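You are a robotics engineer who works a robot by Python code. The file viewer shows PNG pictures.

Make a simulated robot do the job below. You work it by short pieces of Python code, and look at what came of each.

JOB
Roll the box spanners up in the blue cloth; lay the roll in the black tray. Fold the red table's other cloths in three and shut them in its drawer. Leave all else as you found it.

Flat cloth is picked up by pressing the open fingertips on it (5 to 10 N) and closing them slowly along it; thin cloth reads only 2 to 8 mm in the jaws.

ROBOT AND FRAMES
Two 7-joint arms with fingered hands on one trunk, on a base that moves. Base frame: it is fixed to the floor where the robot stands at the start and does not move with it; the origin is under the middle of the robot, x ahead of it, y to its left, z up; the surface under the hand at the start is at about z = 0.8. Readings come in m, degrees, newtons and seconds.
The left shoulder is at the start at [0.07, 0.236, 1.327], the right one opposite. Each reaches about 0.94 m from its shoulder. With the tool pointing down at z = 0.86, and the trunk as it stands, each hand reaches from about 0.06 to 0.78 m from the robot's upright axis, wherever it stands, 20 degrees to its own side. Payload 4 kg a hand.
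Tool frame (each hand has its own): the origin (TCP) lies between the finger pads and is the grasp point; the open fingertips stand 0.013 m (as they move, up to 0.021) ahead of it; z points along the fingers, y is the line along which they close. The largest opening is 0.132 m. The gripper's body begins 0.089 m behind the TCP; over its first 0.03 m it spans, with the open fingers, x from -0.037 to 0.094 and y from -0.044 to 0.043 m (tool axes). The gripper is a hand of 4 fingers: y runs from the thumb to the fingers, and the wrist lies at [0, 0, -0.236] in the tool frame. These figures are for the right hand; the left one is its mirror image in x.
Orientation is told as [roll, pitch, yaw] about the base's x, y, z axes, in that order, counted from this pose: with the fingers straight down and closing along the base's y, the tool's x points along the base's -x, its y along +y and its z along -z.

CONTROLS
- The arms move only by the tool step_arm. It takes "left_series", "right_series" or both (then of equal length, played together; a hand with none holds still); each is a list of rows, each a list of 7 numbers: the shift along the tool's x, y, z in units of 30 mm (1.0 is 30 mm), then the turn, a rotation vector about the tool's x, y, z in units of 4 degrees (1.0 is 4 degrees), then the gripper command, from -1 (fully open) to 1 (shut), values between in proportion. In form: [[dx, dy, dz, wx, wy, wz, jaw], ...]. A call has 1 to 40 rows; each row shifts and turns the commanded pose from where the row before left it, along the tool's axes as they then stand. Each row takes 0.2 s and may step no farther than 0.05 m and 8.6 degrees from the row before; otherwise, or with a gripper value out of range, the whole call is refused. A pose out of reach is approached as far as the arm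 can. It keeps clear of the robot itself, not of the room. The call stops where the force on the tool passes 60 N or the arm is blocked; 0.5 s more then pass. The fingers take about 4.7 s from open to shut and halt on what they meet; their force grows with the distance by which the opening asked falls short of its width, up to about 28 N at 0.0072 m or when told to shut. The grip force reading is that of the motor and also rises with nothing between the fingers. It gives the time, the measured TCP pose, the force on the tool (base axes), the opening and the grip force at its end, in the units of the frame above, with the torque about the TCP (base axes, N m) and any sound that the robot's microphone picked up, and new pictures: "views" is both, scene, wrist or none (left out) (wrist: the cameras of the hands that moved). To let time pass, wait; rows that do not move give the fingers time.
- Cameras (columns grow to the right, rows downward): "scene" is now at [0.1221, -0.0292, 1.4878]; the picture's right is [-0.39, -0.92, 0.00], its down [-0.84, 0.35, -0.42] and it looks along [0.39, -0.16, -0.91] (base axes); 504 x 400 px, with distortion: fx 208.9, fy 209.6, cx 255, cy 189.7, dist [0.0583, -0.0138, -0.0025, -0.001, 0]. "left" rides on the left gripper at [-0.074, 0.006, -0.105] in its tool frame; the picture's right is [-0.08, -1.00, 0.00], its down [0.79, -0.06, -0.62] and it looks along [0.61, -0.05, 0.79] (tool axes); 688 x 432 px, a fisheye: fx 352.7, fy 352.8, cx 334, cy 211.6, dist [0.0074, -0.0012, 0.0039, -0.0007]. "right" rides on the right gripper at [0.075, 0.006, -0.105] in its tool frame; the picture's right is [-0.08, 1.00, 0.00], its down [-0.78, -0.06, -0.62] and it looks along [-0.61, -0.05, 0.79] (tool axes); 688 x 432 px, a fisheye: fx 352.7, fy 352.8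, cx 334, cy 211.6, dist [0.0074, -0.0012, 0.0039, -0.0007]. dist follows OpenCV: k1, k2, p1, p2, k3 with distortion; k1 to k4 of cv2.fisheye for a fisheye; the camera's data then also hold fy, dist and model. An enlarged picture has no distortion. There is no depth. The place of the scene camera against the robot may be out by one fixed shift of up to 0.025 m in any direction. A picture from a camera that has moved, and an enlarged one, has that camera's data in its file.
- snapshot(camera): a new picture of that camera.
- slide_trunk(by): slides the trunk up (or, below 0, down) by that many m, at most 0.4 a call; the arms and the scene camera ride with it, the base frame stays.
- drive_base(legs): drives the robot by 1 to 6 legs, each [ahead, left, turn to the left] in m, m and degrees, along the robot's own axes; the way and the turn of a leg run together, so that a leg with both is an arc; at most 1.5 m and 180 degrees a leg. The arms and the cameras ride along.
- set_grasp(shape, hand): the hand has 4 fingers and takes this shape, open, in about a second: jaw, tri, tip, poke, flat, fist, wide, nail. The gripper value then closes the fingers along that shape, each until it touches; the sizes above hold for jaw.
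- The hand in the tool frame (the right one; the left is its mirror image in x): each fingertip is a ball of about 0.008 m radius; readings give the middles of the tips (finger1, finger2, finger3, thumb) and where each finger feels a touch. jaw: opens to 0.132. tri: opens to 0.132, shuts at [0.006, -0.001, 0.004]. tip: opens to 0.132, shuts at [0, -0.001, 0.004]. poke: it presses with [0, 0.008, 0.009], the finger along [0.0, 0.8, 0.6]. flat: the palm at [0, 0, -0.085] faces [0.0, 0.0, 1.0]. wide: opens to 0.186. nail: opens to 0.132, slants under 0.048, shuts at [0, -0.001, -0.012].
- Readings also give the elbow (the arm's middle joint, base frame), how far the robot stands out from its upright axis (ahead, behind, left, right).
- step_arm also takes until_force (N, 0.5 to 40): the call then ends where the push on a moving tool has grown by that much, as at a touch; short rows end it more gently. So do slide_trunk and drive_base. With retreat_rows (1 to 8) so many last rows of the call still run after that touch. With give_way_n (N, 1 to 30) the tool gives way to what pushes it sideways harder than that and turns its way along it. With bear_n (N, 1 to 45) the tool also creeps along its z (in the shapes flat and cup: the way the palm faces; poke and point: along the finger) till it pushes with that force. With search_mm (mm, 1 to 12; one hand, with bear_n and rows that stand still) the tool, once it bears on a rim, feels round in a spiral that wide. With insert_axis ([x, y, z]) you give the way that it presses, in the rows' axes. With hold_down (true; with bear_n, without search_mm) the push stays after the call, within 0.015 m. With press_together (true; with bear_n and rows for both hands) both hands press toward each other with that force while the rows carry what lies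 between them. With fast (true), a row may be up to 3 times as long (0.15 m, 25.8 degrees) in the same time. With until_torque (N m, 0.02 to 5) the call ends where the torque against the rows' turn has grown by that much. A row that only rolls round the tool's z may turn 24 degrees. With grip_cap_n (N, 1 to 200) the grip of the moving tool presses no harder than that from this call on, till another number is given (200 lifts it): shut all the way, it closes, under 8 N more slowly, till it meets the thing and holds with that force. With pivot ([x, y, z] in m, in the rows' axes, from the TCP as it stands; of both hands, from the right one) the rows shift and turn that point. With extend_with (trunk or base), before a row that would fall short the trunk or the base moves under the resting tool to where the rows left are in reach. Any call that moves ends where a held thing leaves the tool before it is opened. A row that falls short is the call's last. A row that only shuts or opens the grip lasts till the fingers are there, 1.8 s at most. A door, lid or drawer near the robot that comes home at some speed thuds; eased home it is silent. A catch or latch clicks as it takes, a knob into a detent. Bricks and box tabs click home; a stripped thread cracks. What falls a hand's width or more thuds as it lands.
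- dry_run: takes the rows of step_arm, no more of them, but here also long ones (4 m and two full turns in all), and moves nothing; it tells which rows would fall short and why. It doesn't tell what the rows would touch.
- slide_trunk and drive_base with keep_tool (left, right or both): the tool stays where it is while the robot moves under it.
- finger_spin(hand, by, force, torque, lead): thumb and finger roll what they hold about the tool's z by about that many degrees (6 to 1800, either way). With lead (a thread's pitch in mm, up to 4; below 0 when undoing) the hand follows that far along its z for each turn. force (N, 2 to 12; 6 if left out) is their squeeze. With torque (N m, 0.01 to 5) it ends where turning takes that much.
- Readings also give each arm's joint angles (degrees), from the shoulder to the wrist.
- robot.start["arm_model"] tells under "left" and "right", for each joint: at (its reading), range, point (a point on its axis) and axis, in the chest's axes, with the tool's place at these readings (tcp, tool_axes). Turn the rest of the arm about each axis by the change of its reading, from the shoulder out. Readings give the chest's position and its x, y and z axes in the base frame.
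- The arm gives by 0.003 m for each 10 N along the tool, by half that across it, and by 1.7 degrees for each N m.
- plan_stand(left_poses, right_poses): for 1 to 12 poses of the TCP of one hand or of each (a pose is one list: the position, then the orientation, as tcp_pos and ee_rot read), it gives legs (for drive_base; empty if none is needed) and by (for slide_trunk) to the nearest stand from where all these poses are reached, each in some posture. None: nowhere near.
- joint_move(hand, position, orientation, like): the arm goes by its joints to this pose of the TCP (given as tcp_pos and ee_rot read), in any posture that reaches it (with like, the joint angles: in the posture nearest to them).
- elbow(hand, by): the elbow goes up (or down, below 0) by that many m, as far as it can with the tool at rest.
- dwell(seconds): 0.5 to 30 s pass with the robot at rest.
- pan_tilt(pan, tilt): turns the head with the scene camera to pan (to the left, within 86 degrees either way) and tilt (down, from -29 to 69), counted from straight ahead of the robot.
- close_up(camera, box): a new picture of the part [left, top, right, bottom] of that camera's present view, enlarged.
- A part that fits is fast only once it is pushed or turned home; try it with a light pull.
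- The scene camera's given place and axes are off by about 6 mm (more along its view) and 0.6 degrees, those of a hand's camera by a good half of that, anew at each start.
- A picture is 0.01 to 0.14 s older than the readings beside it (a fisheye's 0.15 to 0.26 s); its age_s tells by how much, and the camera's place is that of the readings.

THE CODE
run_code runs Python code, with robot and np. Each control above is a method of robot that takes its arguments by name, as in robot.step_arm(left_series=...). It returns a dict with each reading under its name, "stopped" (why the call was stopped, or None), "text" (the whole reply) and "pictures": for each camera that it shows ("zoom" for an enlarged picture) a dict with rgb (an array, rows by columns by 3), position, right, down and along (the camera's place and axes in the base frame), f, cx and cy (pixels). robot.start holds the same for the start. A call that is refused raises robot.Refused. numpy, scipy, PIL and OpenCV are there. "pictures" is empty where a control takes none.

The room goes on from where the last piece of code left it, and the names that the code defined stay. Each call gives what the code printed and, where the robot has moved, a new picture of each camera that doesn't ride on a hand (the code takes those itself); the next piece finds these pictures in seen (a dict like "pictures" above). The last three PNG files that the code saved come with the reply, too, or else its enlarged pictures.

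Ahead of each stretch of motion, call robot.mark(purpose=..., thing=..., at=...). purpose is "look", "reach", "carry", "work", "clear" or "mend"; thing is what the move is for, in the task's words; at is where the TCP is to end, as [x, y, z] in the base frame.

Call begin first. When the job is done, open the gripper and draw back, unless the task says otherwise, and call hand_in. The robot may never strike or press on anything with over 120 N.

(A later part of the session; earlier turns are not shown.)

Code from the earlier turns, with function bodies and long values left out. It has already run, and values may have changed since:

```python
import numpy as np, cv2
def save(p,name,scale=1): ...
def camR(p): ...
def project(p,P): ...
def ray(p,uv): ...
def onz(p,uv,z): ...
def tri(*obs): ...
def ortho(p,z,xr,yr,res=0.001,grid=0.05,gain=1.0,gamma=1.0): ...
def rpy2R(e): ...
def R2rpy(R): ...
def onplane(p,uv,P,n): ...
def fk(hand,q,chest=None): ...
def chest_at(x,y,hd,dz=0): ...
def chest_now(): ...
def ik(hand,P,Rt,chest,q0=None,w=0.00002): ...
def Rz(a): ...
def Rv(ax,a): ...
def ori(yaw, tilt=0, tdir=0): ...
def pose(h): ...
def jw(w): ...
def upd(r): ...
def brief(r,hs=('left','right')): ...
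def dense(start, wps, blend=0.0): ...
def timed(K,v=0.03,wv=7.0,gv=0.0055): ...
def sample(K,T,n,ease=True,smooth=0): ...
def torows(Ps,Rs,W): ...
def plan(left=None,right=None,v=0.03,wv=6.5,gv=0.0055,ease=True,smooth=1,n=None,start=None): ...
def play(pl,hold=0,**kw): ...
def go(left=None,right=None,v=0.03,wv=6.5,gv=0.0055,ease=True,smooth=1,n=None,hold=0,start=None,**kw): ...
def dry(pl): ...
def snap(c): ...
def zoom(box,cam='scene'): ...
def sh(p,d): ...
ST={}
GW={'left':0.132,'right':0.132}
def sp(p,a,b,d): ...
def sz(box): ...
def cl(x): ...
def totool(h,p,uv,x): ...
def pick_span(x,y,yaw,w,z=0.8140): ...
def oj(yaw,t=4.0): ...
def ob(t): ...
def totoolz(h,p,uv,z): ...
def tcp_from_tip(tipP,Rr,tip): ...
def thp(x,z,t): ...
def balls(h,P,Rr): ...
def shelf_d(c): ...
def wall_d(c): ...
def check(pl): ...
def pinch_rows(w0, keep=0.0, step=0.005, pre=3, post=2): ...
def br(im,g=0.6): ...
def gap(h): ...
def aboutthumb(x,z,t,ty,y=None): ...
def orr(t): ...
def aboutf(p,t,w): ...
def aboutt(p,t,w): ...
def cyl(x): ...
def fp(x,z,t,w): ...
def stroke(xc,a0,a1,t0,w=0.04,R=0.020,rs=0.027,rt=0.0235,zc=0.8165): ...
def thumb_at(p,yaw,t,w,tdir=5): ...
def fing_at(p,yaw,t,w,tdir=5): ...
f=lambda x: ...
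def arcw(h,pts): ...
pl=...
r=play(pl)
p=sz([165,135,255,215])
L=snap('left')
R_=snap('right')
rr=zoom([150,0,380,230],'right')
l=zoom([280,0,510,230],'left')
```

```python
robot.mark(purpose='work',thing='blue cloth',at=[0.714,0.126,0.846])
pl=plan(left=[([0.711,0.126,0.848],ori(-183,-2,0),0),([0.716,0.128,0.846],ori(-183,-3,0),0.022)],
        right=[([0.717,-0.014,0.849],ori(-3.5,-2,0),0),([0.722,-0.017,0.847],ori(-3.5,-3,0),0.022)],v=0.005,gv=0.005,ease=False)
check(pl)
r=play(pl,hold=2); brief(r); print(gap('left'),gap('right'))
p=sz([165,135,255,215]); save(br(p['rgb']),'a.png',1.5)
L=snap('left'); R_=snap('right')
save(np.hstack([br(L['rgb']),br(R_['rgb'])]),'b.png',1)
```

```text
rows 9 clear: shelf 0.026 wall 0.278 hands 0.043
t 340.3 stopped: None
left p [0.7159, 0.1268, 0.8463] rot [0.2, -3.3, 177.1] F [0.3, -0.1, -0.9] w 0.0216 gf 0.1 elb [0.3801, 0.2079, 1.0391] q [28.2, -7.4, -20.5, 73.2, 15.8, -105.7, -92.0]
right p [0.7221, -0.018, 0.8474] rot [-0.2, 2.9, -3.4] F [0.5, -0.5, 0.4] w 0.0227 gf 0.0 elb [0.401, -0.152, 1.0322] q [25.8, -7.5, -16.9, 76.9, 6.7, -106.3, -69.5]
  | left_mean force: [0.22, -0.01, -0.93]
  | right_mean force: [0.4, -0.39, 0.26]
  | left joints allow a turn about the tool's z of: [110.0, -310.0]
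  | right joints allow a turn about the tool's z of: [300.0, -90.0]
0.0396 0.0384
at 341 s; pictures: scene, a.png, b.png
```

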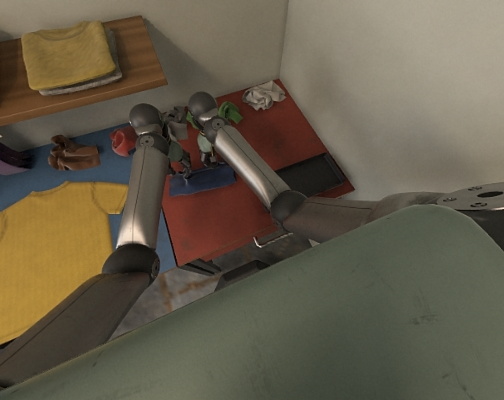

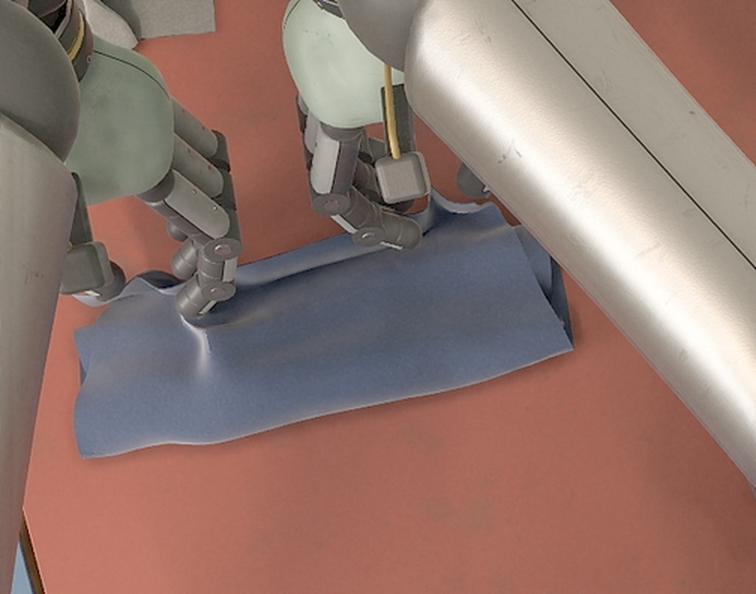

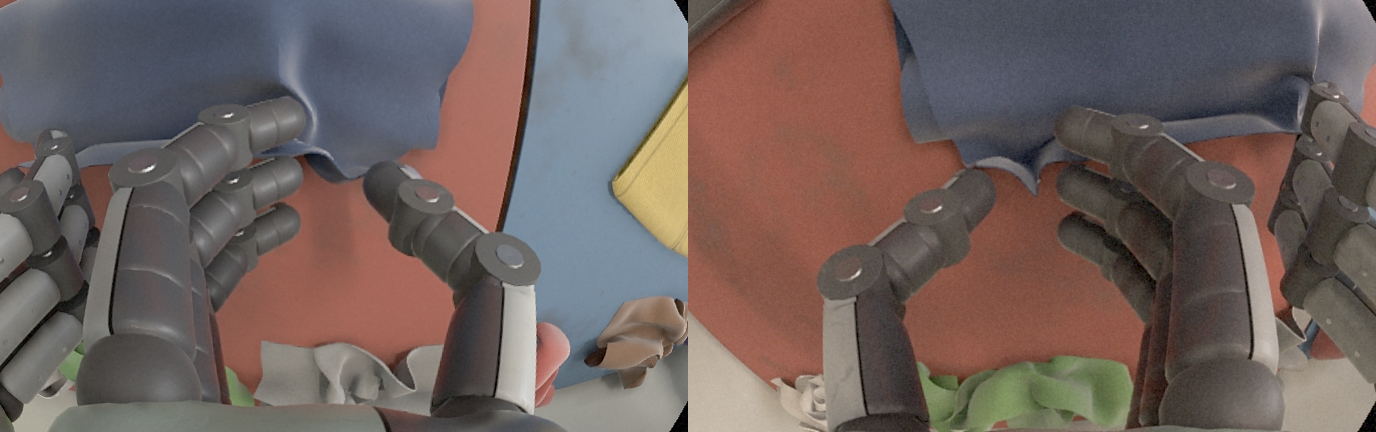

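```python
rr=zoom([200,60,640,260],'right'); l=zoom([20,60,460,260],'left')
save(np.vstack([br(rr['rgb'])[180:520],br(l['rgb'])[180:520]]),'b.png',1.6)
p=sz([175,155,230,195]); save(br(p['rgb']),'a.png',1.8)
```

```text
at 341 s; pictures: b.png, a.png
```

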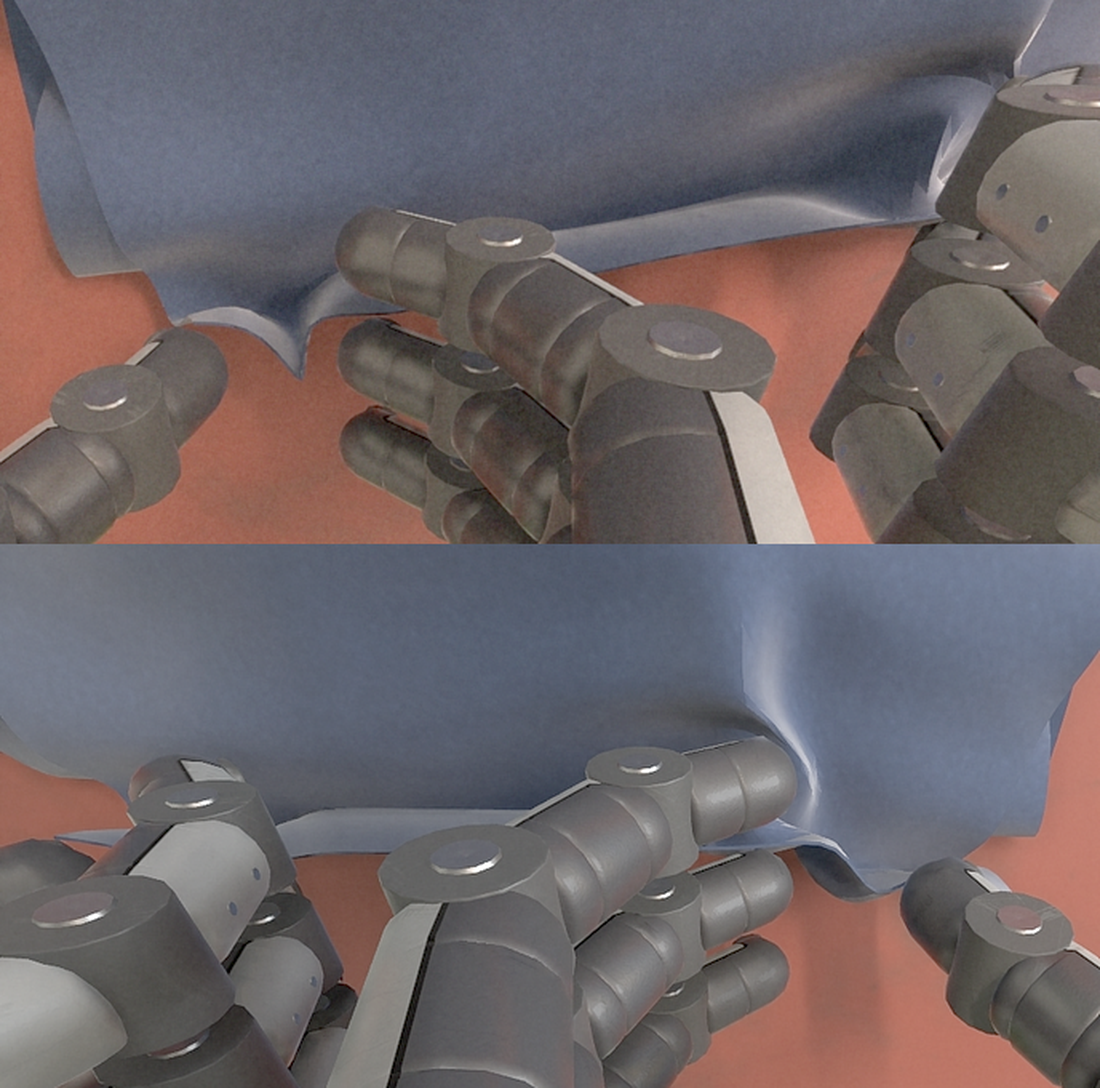

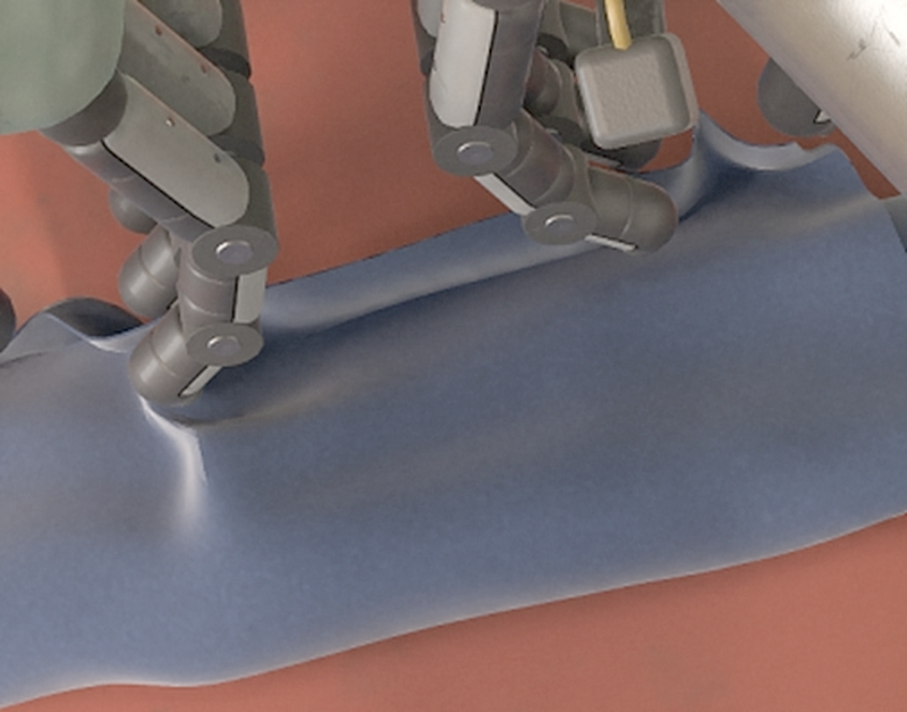

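```python
pl=plan(left=[([0.716,0.130,0.868],ori(-183,2,0),0.024),([0.67,0.20,0.91],ori(-160,12,0),0.028),([0.63,0.28,0.93],ori(-115,20,5),0.03),([0.62,0.30,0.93],ori(-90,22,5),0.03)],
        right=[([0.722,-0.018,0.868],ori(-3.5,0,0),0.028),([0.70,0.0,0.885],ori(-30,4,0),0.055),([0.675,0.045,0.88],ori(-70,3,0),0.09),([0.669,0.057,0.858],ori(-90,0,0),0.104)],v=0.025)
c=check(pl); print(dry(pl)[:60]); assert min(c)>0.002
robot.mark(purpose='reach',thing='roll',at=[0.669,0.057,0.858])
r=play(pl); brief(r)
p=sz([165,135,255,215]); save(br(p['rgb']),'a.png',1.5)
L=snap('left'); R_=snap('right')
save(np.hstack([br(L['rgb']),br(R_['rgb'])]),'b.png',1)
```

```text
rows 18 clear: shelf 0.025 wall 0.277 hands 0.051
every row is in reach
left fingertips at the last pose, as n
t 345.4 stopped: None
left p [0.6196, 0.3014, 0.9291] rot [21.9, 1.7, -89.7] F [-0.9, -0.6, -1.0] w 0.0281 gf 0.1 elb [0.2351, 0.3551, 0.9991] q [4.6, 19.0, -19.7, 122.2, 51.9, -104.3, -31.2]
right p [0.6699, 0.0561, 0.8582] rot [-0.1, 0.1, -90.0] F [0.2, -0.3, 0.2] w 0.1033 gf 0.0 elb [0.402, -0.1509, 1.0329] q [27.1, -5.7, -41.3, 79.9, 44.7, -109.5, 1.8]
  | left joints allow a turn about the tool's z of: [170.0, -210.0]
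  | right joints allow a turn about the tool's z of: [190.0, -80.0]
at 345 s; pictures: scene, a.png, b.png
```

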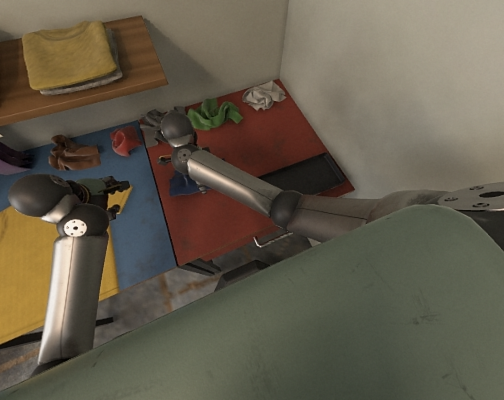

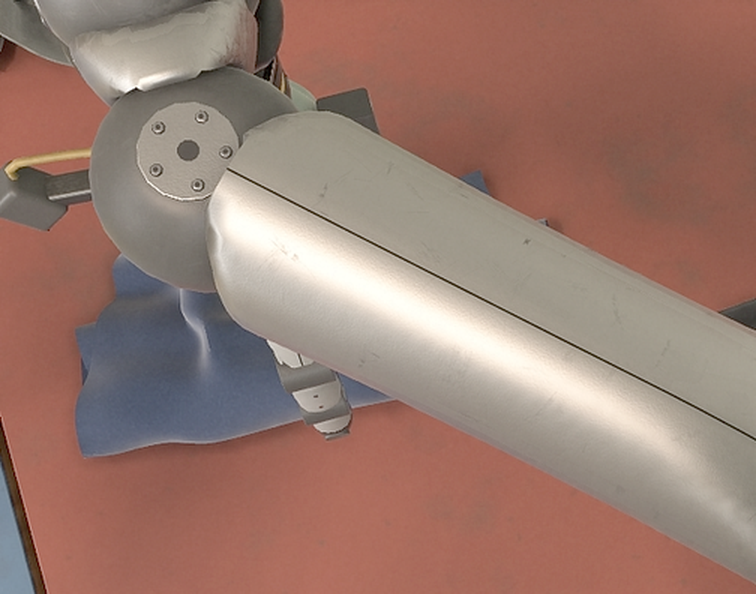

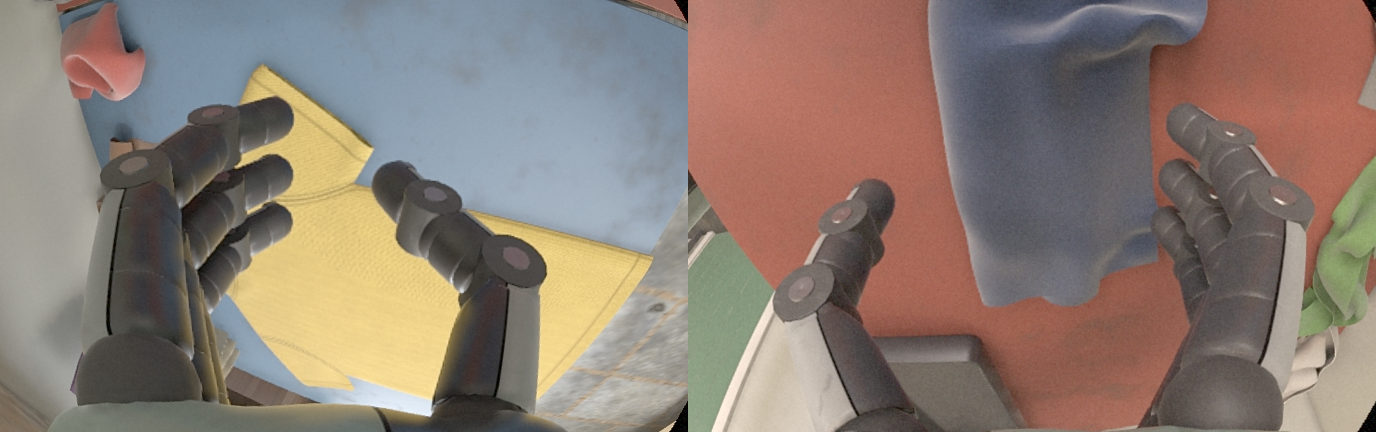

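```python
a=ortho(R_,0.803,(0.58,0.80),(-0.1,0.2),0.0004,0.02,gamma=0.6); b=ortho(R_,0.82,(0.58,0.80),(-0.1,0.2),0.0004,0.02,gamma=0.6)
save(np.hstack([a,b]),'a.png')
rr=zoom([230,0,560,330],'right'); save(br(rr['rgb']),'b.png',1.3)
rr=zoom([270,200,490,320],'right'); save(br(rr['rgb']),'c.png',1.3)
```

```text
at 345 s; pictures: a.png, b.png, c.png
```

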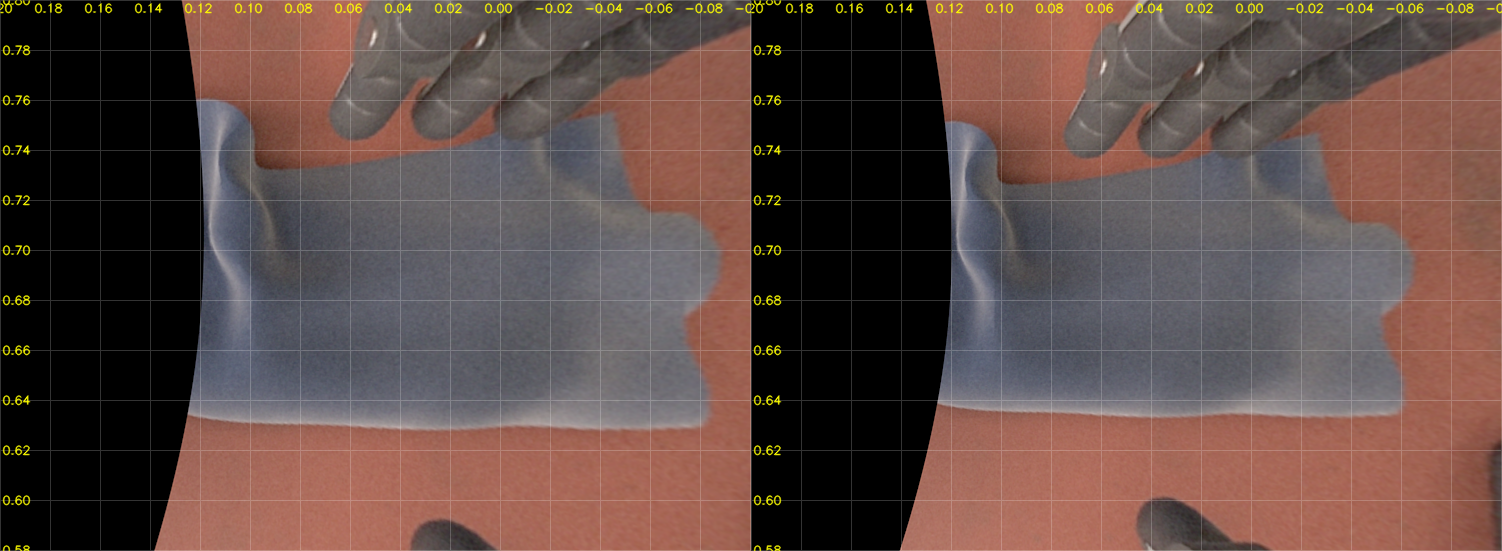

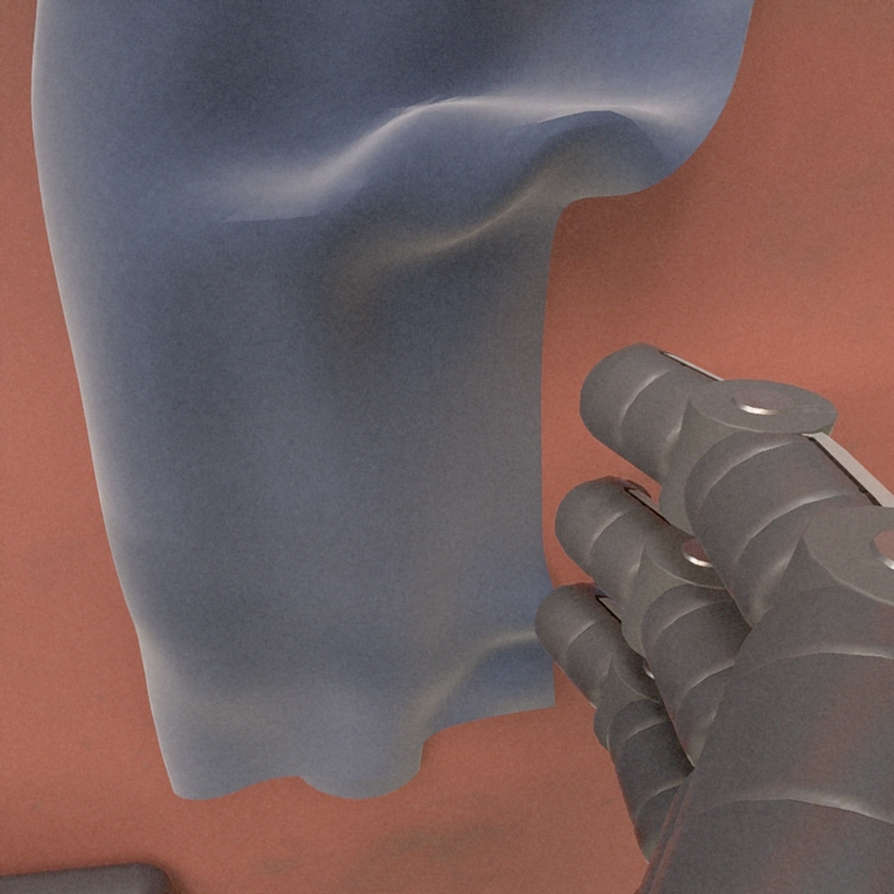

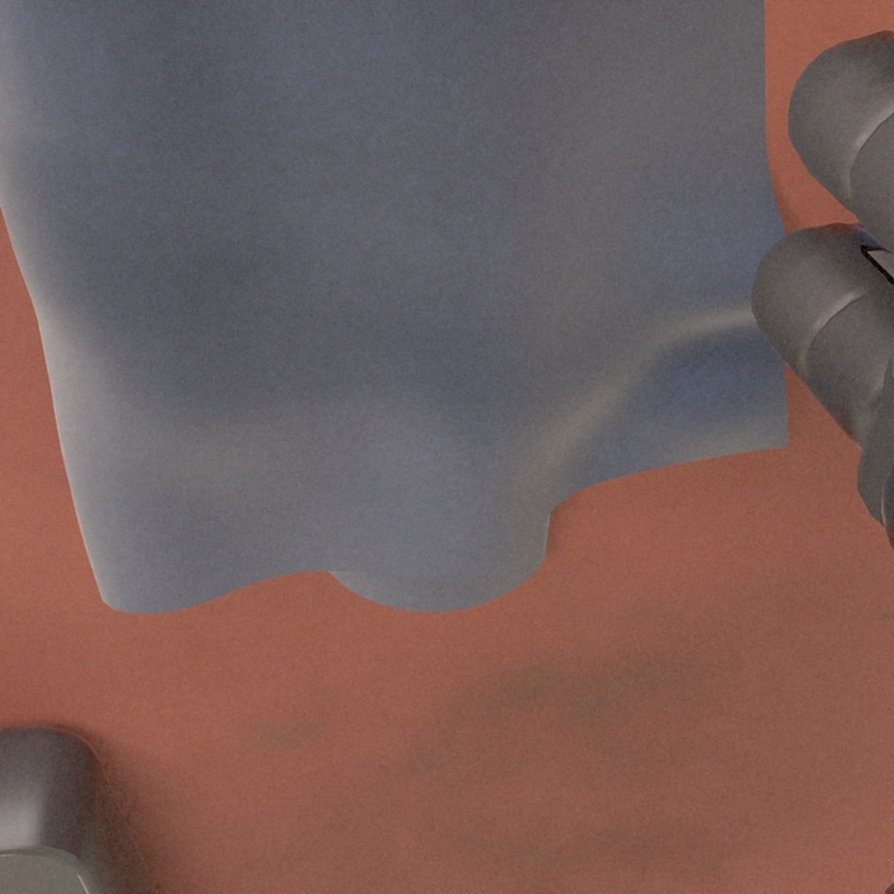

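```python
print(ST['right_fingertips'])
Rg=ori(-90)
r=go(right=[([0.668,0.057,0.835],Rg,0.098),([0.669,0.057,0.8158],Rg,0.092)],v=0.008); brief(r,['right']); print(ST['right_fingertips'])
robot.mark(purpose='work',thing='roll',at=[0.685,0.057,0.8158])
r=go(right=[([0.682,0.057,0.8158],Rg,0.052)],gv=0.004,ease=False,hold=1,grip_cap_n=16); brief(r,['right']); print(ST['right_fingertips'])
rr=zoom([180,0,520,330],'right'); save(br(rr['rgb']),'b.png',1.3)
p=sz([160,155,220,205]); save(br(p['rgb']),'a.png',1.5)
```

```text
[[0.0226, 0.0598, 0.0047], [0.0, 0.0598, 0.005], [-0.023, 0.06, 0.005], [0.0002, -0.0611, 0.0042]]
t 347.5 stopped: None
right p [0.669, 0.0581, 0.816] rot [-0.1, 0.1, -90.0] F [1.1, -0.5, 1.3] w 0.0914 gf 0.0 elb [0.3841, -0.1359, 1.027] q [24.0, -8.7, -37.6, 74.5, 43.8, -101.7, -0.3]
  | right joints allow a turn about the tool's z of: [200.0, -40.0]
[[0.023, 0.0529, 0.0047], [-0.001, 0.0541, 0.0046], [-0.023, 0.0534, 0.0055], [0.0006, -0.0522, 0.004]]
t 350.3 stopped: None
right p [0.6817, 0.0572, 0.8168] rot [-0.1, 0.2, -90.0] F [0.9, -1.3, 3.5] w 0.0461 gf 8.2 elb [0.391, -0.1301, 1.032] q [25.4, -9.9, -35.5, 71.8, 42.7, -100.6, -1.0]
  | right_touch: [-, -, -, [-0.0002, -0.0242, 0.0081]]
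  | right joints allow a turn about the tool's z of: [40.0, -30.0]
[[0.0234, 0.0302, 0.0044], [0.0002, 0.0303, 0.0049], [-0.023, 0.0288, 0.0039], [-0.0006, -0.0296, 0.0013]]
at 351 s; pictures: scene, b.png, a.png
```

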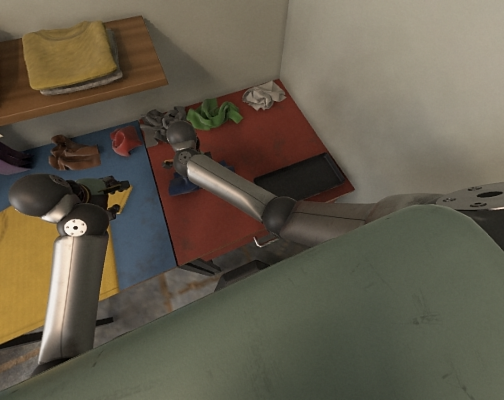

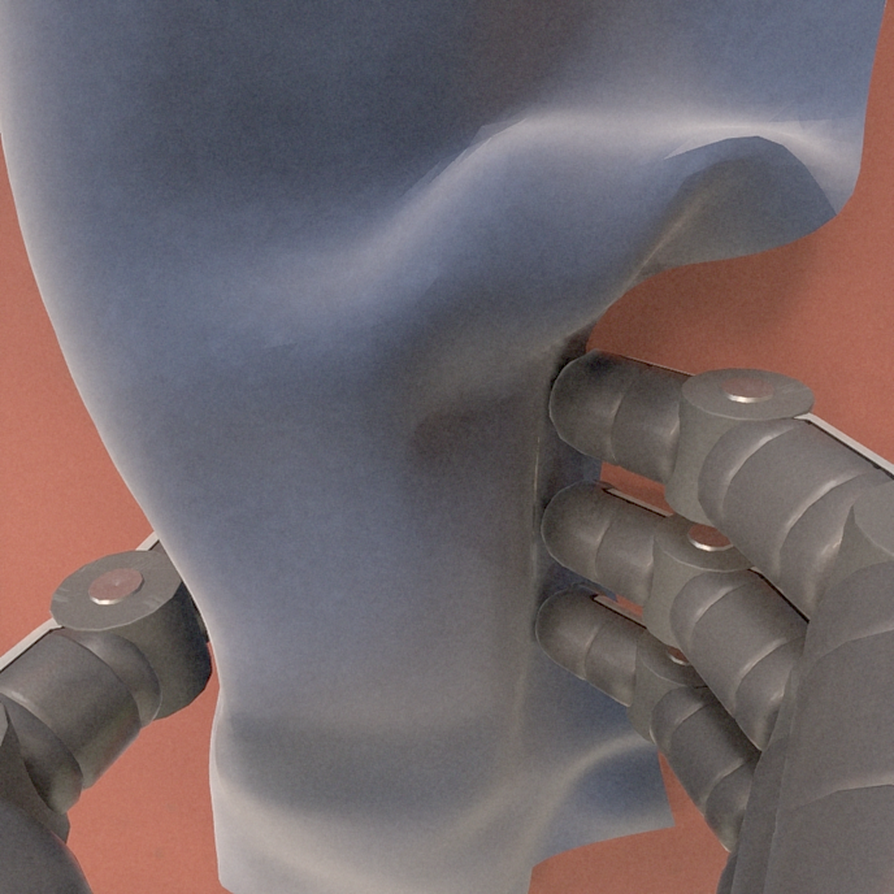

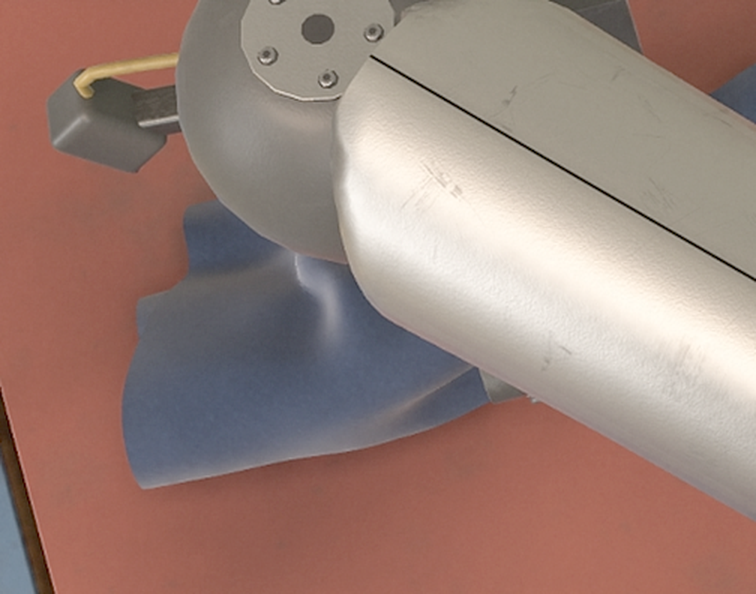

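```python
r=go(right=[([0.683,0.057,0.8155],Rg,0.032)],gv=0.004,ease=False,hold=2,grip_cap_n=16); brief(r,['right']); print(ST['right_fingertips'])
rr=zoom([180,0,520,330],'right'); save(br(rr['rgb']),'b.png',1.3)
```

```text
t 355.2 stopped: None
right p [0.6829, 0.057, 0.8174] rot [-0.2, 0.2, -90.0] F [-1.0, -0.4, 7.2] w 0.0446 gf 5.3 elb [0.392, -0.129, 1.033] q [25.6, -10.0, -35.1, 71.4, 42.5, -100.6, -1.2]
  | left_mean force: [-1.01, -0.66, -1.06]
  | right_mean force: [-0.9, -0.43, 7.29]
  | right_touch: [-, -, -, [0.0002, -0.0265, 0.0101]]
  | right joints allow a turn about the tool's z of: [20.0, -20.0]
[[0.0237, 0.029, 0.0045], [-0.0001, 0.0297, 0.0054], [-0.0231, 0.0293, 0.0048], [-0.0004, -0.0344, 0.0024]]
at 355 s; pictures: scene, b.png
```

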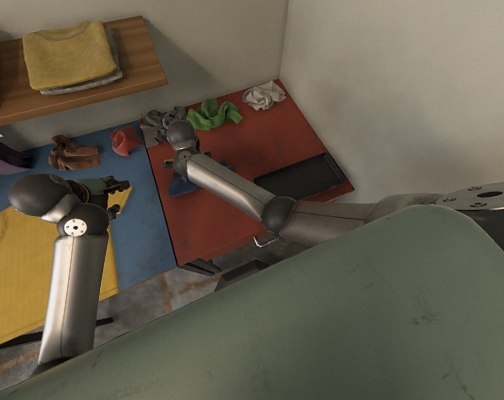

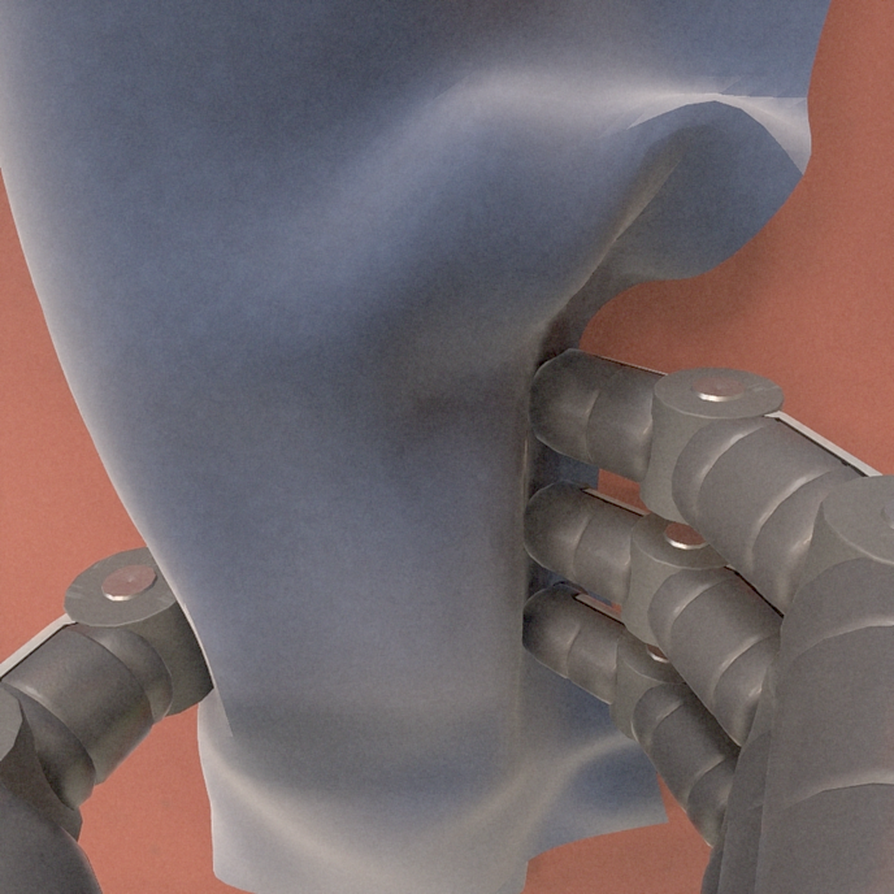

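```python
robot.mark(purpose='reach',thing='roll',at=[0.680,0.057,0.815])
PR,RR=pose('right'); GW['right']=0.044
st={'right':(np.array([0.683,0.057,0.8155]),Rg,0.044)}
Rg5=ori(-90,5,0)
r=go(right=[([0.678,0.057,0.8155],ori(-90,2.5,0),0.056),([0.677,0.057,0.8148],Rg5,0.057)],start=st,v=0.003,gv=0.005,ease=False,hold=1); brief(r,['right']); print(ST['right_fingertips'])
r=go(right=[([0.682,0.057,0.8148],Rg5,0.030)],start={'right':(np.array([0.677,0.057,0.8148]),Rg5,0.057)},gv=0.004,ease=False,hold=2,grip_cap_n=16); brief(r,['right']); print(ST['right_fingertips'])
rr=zoom([180,0,520,330],'right'); save(br(rr['rgb']),'b.png',1.3)
```

```text
t 356.7 stopped: None
right p [0.6781, 0.0569, 0.8163] rot [4.7, 0.0, -90.0] F [2.3, -0.4, 6.2] w 0.0569 gf 0.2 elb [0.3789, -0.1429, 1.0219] q [23.0, -7.5, -39.4, 76.7, 44.5, -97.9, 0.5]
  | right_touch: [-, -, -, [-0.0011, -0.0411, 0.0135]]
  | right joints allow a turn about the tool's z of: [50.0, -140.0]
[[0.0237, 0.0368, 0.0061], [0.0, 0.0369, 0.0052], [-0.0234, 0.0376, 0.0045], [0.0005, -0.0373, 0.0033]]
t 359.0 stopped: None
right p [0.6806, 0.0568, 0.8161] rot [4.4, 0.0, -89.9] F [-3.5, -0.9, 7.6] w 0.0475 gf 4.8 elb [0.3821, -0.14, 1.024] q [23.4, -8.1, -38.6, 75.6, 44.0, -97.7, 0.2]
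  | left_mean force: [-1.08, -0.65, -1.02]
  | right_mean force: [-3.24, -0.79, 7.6]
  | right_touch: [-, -, -, [0.0001, -0.0353, 0.0121]]
  | right joints allow a turn about the tool's z of: [30.0, -140.0]
[[0.0239, 0.0322, 0.0047], [0.0, 0.031, 0.0052], [-0.0231, 0.0305, 0.0055], [-0.0008, -0.0333, 0.0029]]
at 359 s; pictures: scene, b.png
```

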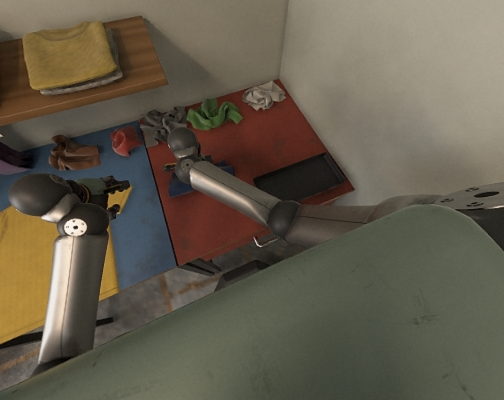

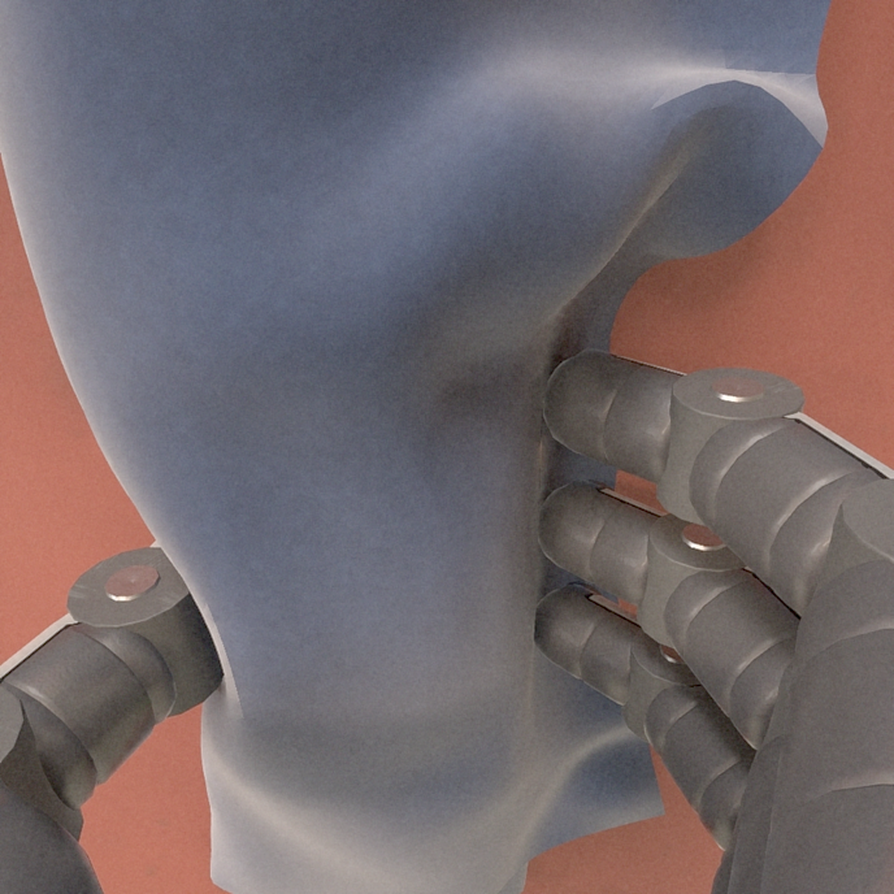

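```python
st={'right':(np.array([0.682,0.057,0.8148]),Rg5,0.030)}
r=go(right=[([0.682,0.057,0.8175],Rg5,0.015)],start=st,n=3,ease=False,hold=3,grip_cap_n=16); brief(r,['right']); print(ST['right_fingertips'])
rr=zoom([180,0,520,330],'right'); save(br(rr['rgb']),'b.png',1.3)
```

```text
t 362.6 stopped: None
right p [0.682, 0.0566, 0.8165] rot [4.7, -0.1, -89.9] F [-1.5, -0.1, 3.5] w 0.0472 gf 4.7 elb [0.382, -0.1409, 1.024] q [23.4, -7.9, -38.8, 75.8, 44.1, -97.6, 0.3]
  | left_mean force: [-1.05, -0.64, -1.0]
  | right_mean force: [-1.57, -0.21, 3.19]
  | right_touch: [-, -, -, [0.0001, -0.0297, 0.0099]]
  | right joints allow a turn about the tool's z of: [50.0, -140.0]
[[0.0233, 0.0307, 0.0051], [0.0, 0.031, 0.0052], [-0.0231, 0.0305, 0.0055], [-0.0008, -0.0333, 0.0029]]
at 363 s; pictures: scene, b.png
```

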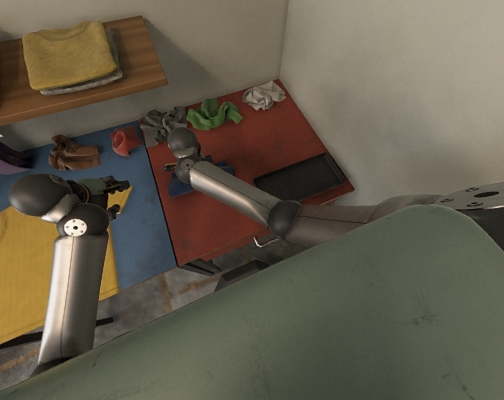

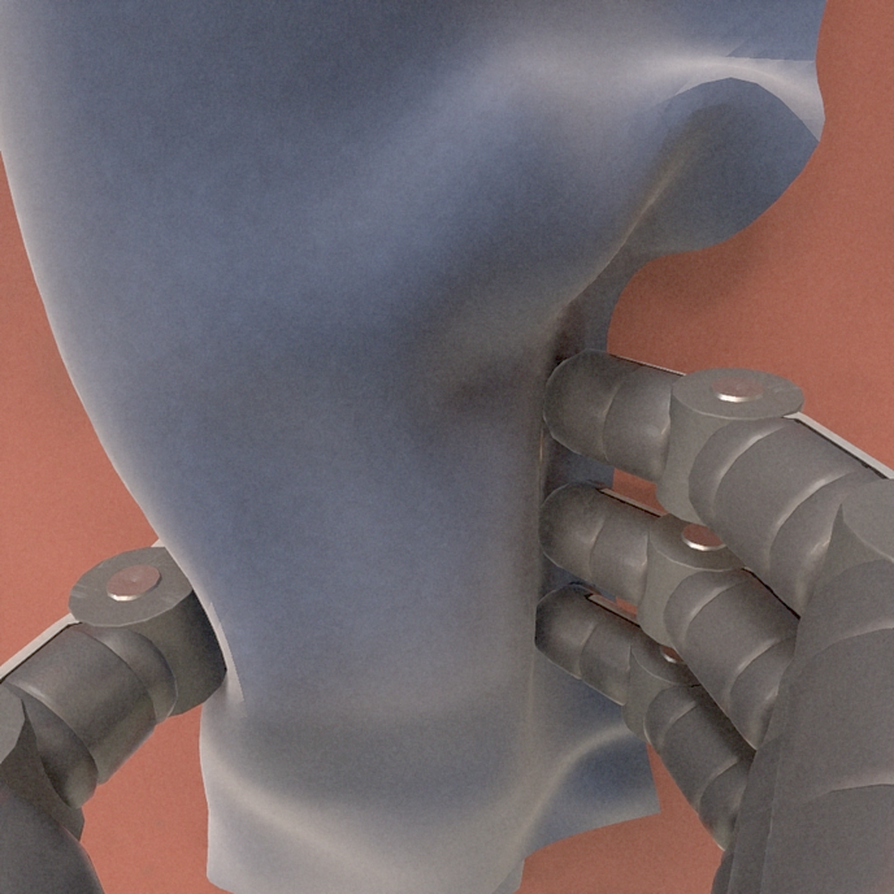

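```python
r=upd(robot.step_arm(right_series=[[0,0,0,0,0,0,1]]*3,grip_cap_n=16)); GW['right']=0; brief(r,['right']); print(ST['right_fingertips'])
rr=zoom([180,0,520,330],'right'); save(br(rr['rgb']),'b.png',1.3)
```

```text
t 365.6 stopped: None
right p [0.682, 0.0566, 0.8165] rot [4.7, -0.1, -89.9] F [-1.3, 0.1, 3.4] w 0.0472 gf 4.6 elb [0.382, -0.1409, 1.024] q [23.4, -7.9, -38.8, 75.8, 44.1, -97.6, 0.3]
  | left_mean force: [-1.08, -0.57, -1.0]
  | right_mean force: [-1.36, 0.0, 3.42]
  | right_touch: [-, -, -, [0.0004, -0.0309, 0.0109]]
  | right joints allow a turn about the tool's z of: [50.0, -140.0]
[[0.0233, 0.0307, 0.0051], [0.0, 0.031, 0.0052], [-0.0231, 0.0305, 0.0055], [-0.0008, -0.0333, 0.0029]]
at 366 s; pictures: scene, b.png
```

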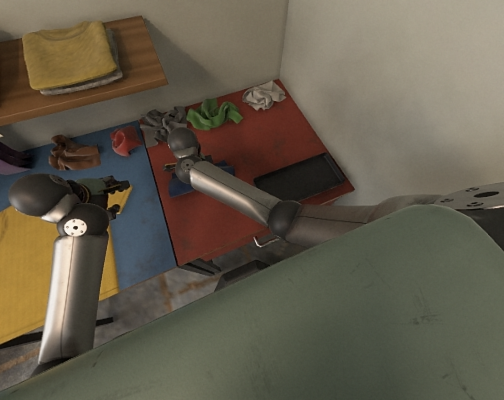

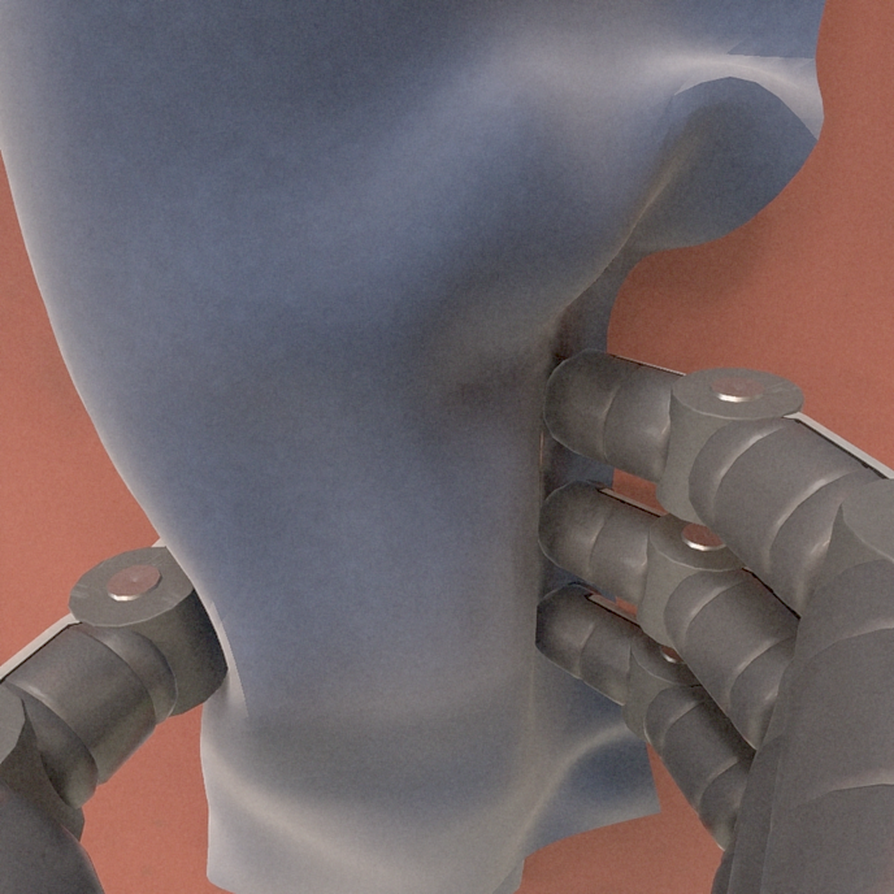

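```python
robot.mark(purpose='carry',thing='roll',at=[0.682,0.057,0.832])
st={'right':(np.array([0.682,0.057,0.8175]),Rg5,0)}
r=go(right=[([0.682,0.057,0.832],Rg5,0)],start=st,v=0.003,hold=2); brief(r,['right']); print(ST['right_fingertips'],ST['right_ft_torque'])
rr=snap('right'); save(br(rr['rgb']),'b.png',1.3)
p=sz([160,150,250,215]); save(br(p['rgb']),'a.png',1.5)
```

```text
t 368.1 stopped: None
right p [0.6817, 0.0566, 0.8322] rot [4.9, -0.1, -89.9] F [0.2, -0.3, 4.0] w 0.0266 gf 16.2 elb [0.3869, -0.1479, 1.025] q [24.4, -6.6, -40.6, 78.3, 44.5, -100.4, 1.3]
  | left_mean force: [-1.1, -0.59, -1.0]
  | right_mean force: [0.0, -0.27, 2.52]
  | right joints allow a turn about the tool's z of: [200.0, -120.0]
[[0.0223, 0.0187, 0.0042], [0.0001, 0.0187, 0.0033], [-0.0227, 0.0195, 0.0038], [0.0004, -0.0164, 0.0006]] [0.04, 0.03, 0.01]
at 369 s; pictures: scene, b.png, a.png
```

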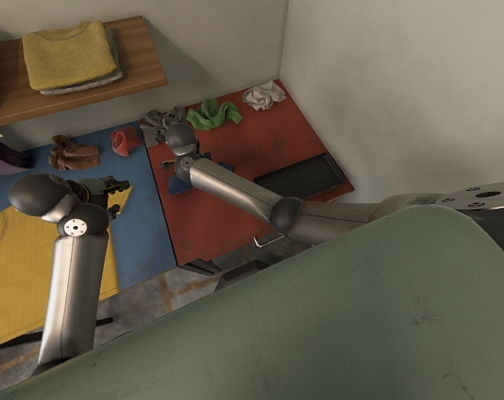

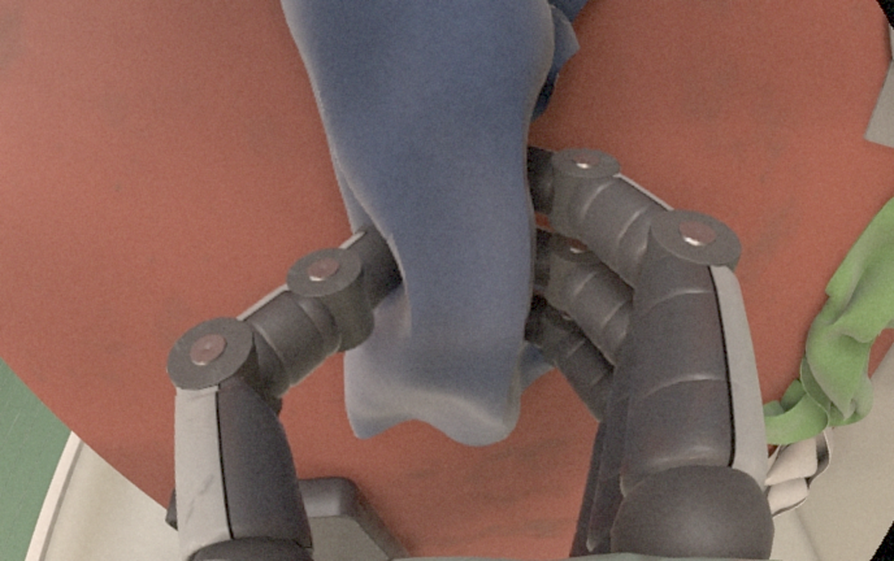

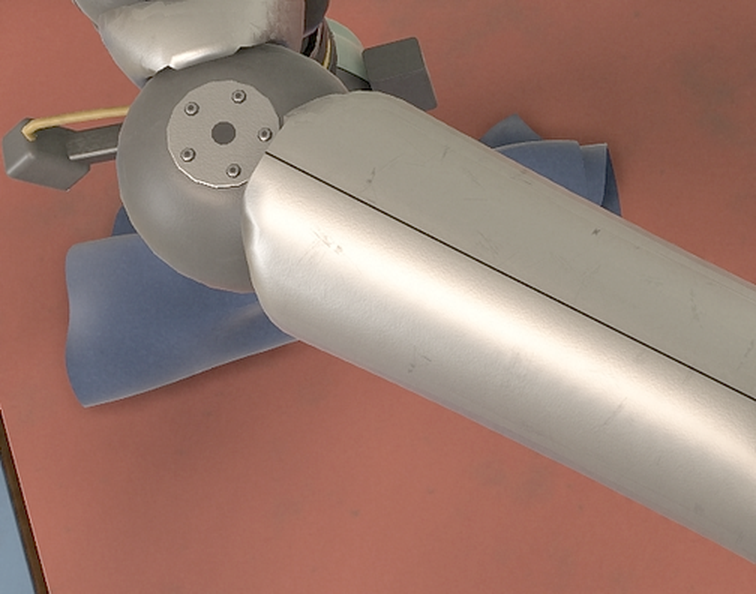

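```python
r=go(right=[([0.682,0.057,0.862],Rg5,0)],v=0.004,hold=3); brief(r,['right']); print(ST['right_fingertips'],ST['right_ft_torque'])
rr=snap('right'); save(br(rr['rgb']),'b.png',1.3)
p=sz([160,150,250,215]); save(br(p['rgb']),'a.png',1.5)
```

```text
t 373.4 stopped: None
right p [0.6823, 0.0569, 0.8604] rot [4.9, -0.2, -89.9] F [0.4, -0.5, -0.5] w 0.004 gf 16.0 elb [0.3999, -0.157, 1.0301] q [26.7, -4.7, -43.0, 81.7, 44.6, -105.6, 3.4]
  | left_mean force: [-1.09, -0.56, -0.97]
  | right_mean force: [0.34, -0.43, -0.44]
  | right joints allow a turn about the tool's z of: [190.0, -120.0]
[[0.0227, 0.0033, 0.0028], [0.0005, 0.013, 0.0055], [-0.0226, 0.0065, 0.003], [0.0002, -0.0046, 0.0003]] [0.09, 0.05, 0.02]
at 374 s; pictures: scene, b.png, a.png
```

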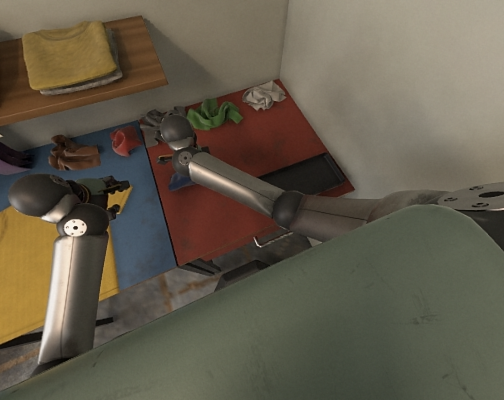

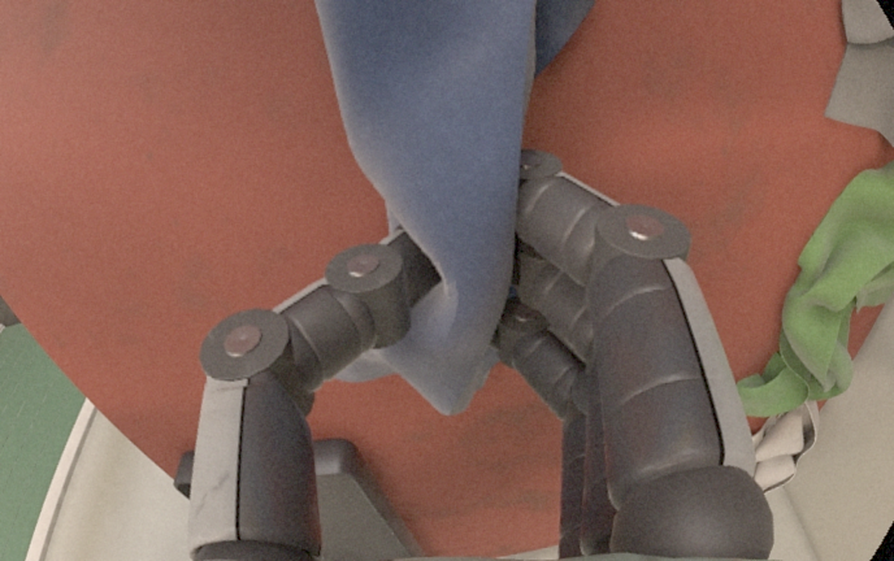

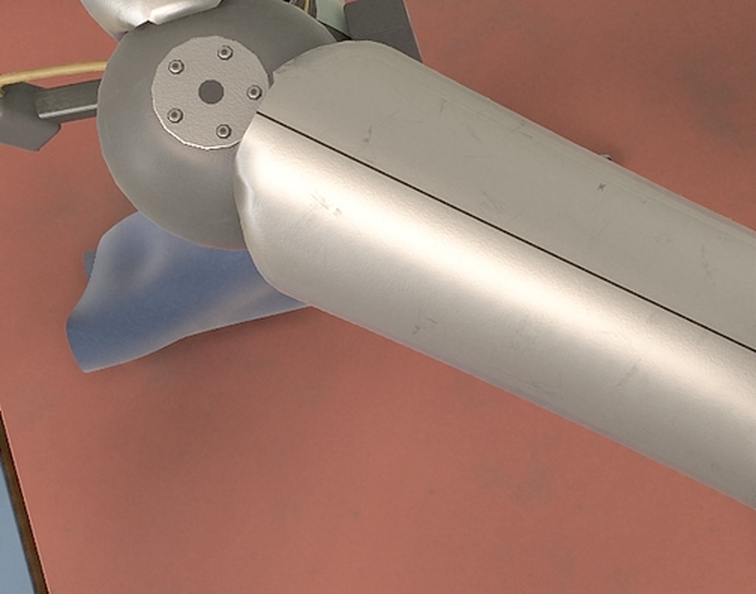

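```python
p=sz([165,168,205,200]); save(br(p['rgb']),'a.png',1.5)
rr=zoom([220,170,440,340],'right'); save(br(rr['rgb']),'b.png',1.3)
rr=zoom([220,0,480,200],'right'); save(br(rr['rgb']),'c.png',1.3)
```

```text
at 375 s; pictures: a.png, b.png, c.png
```

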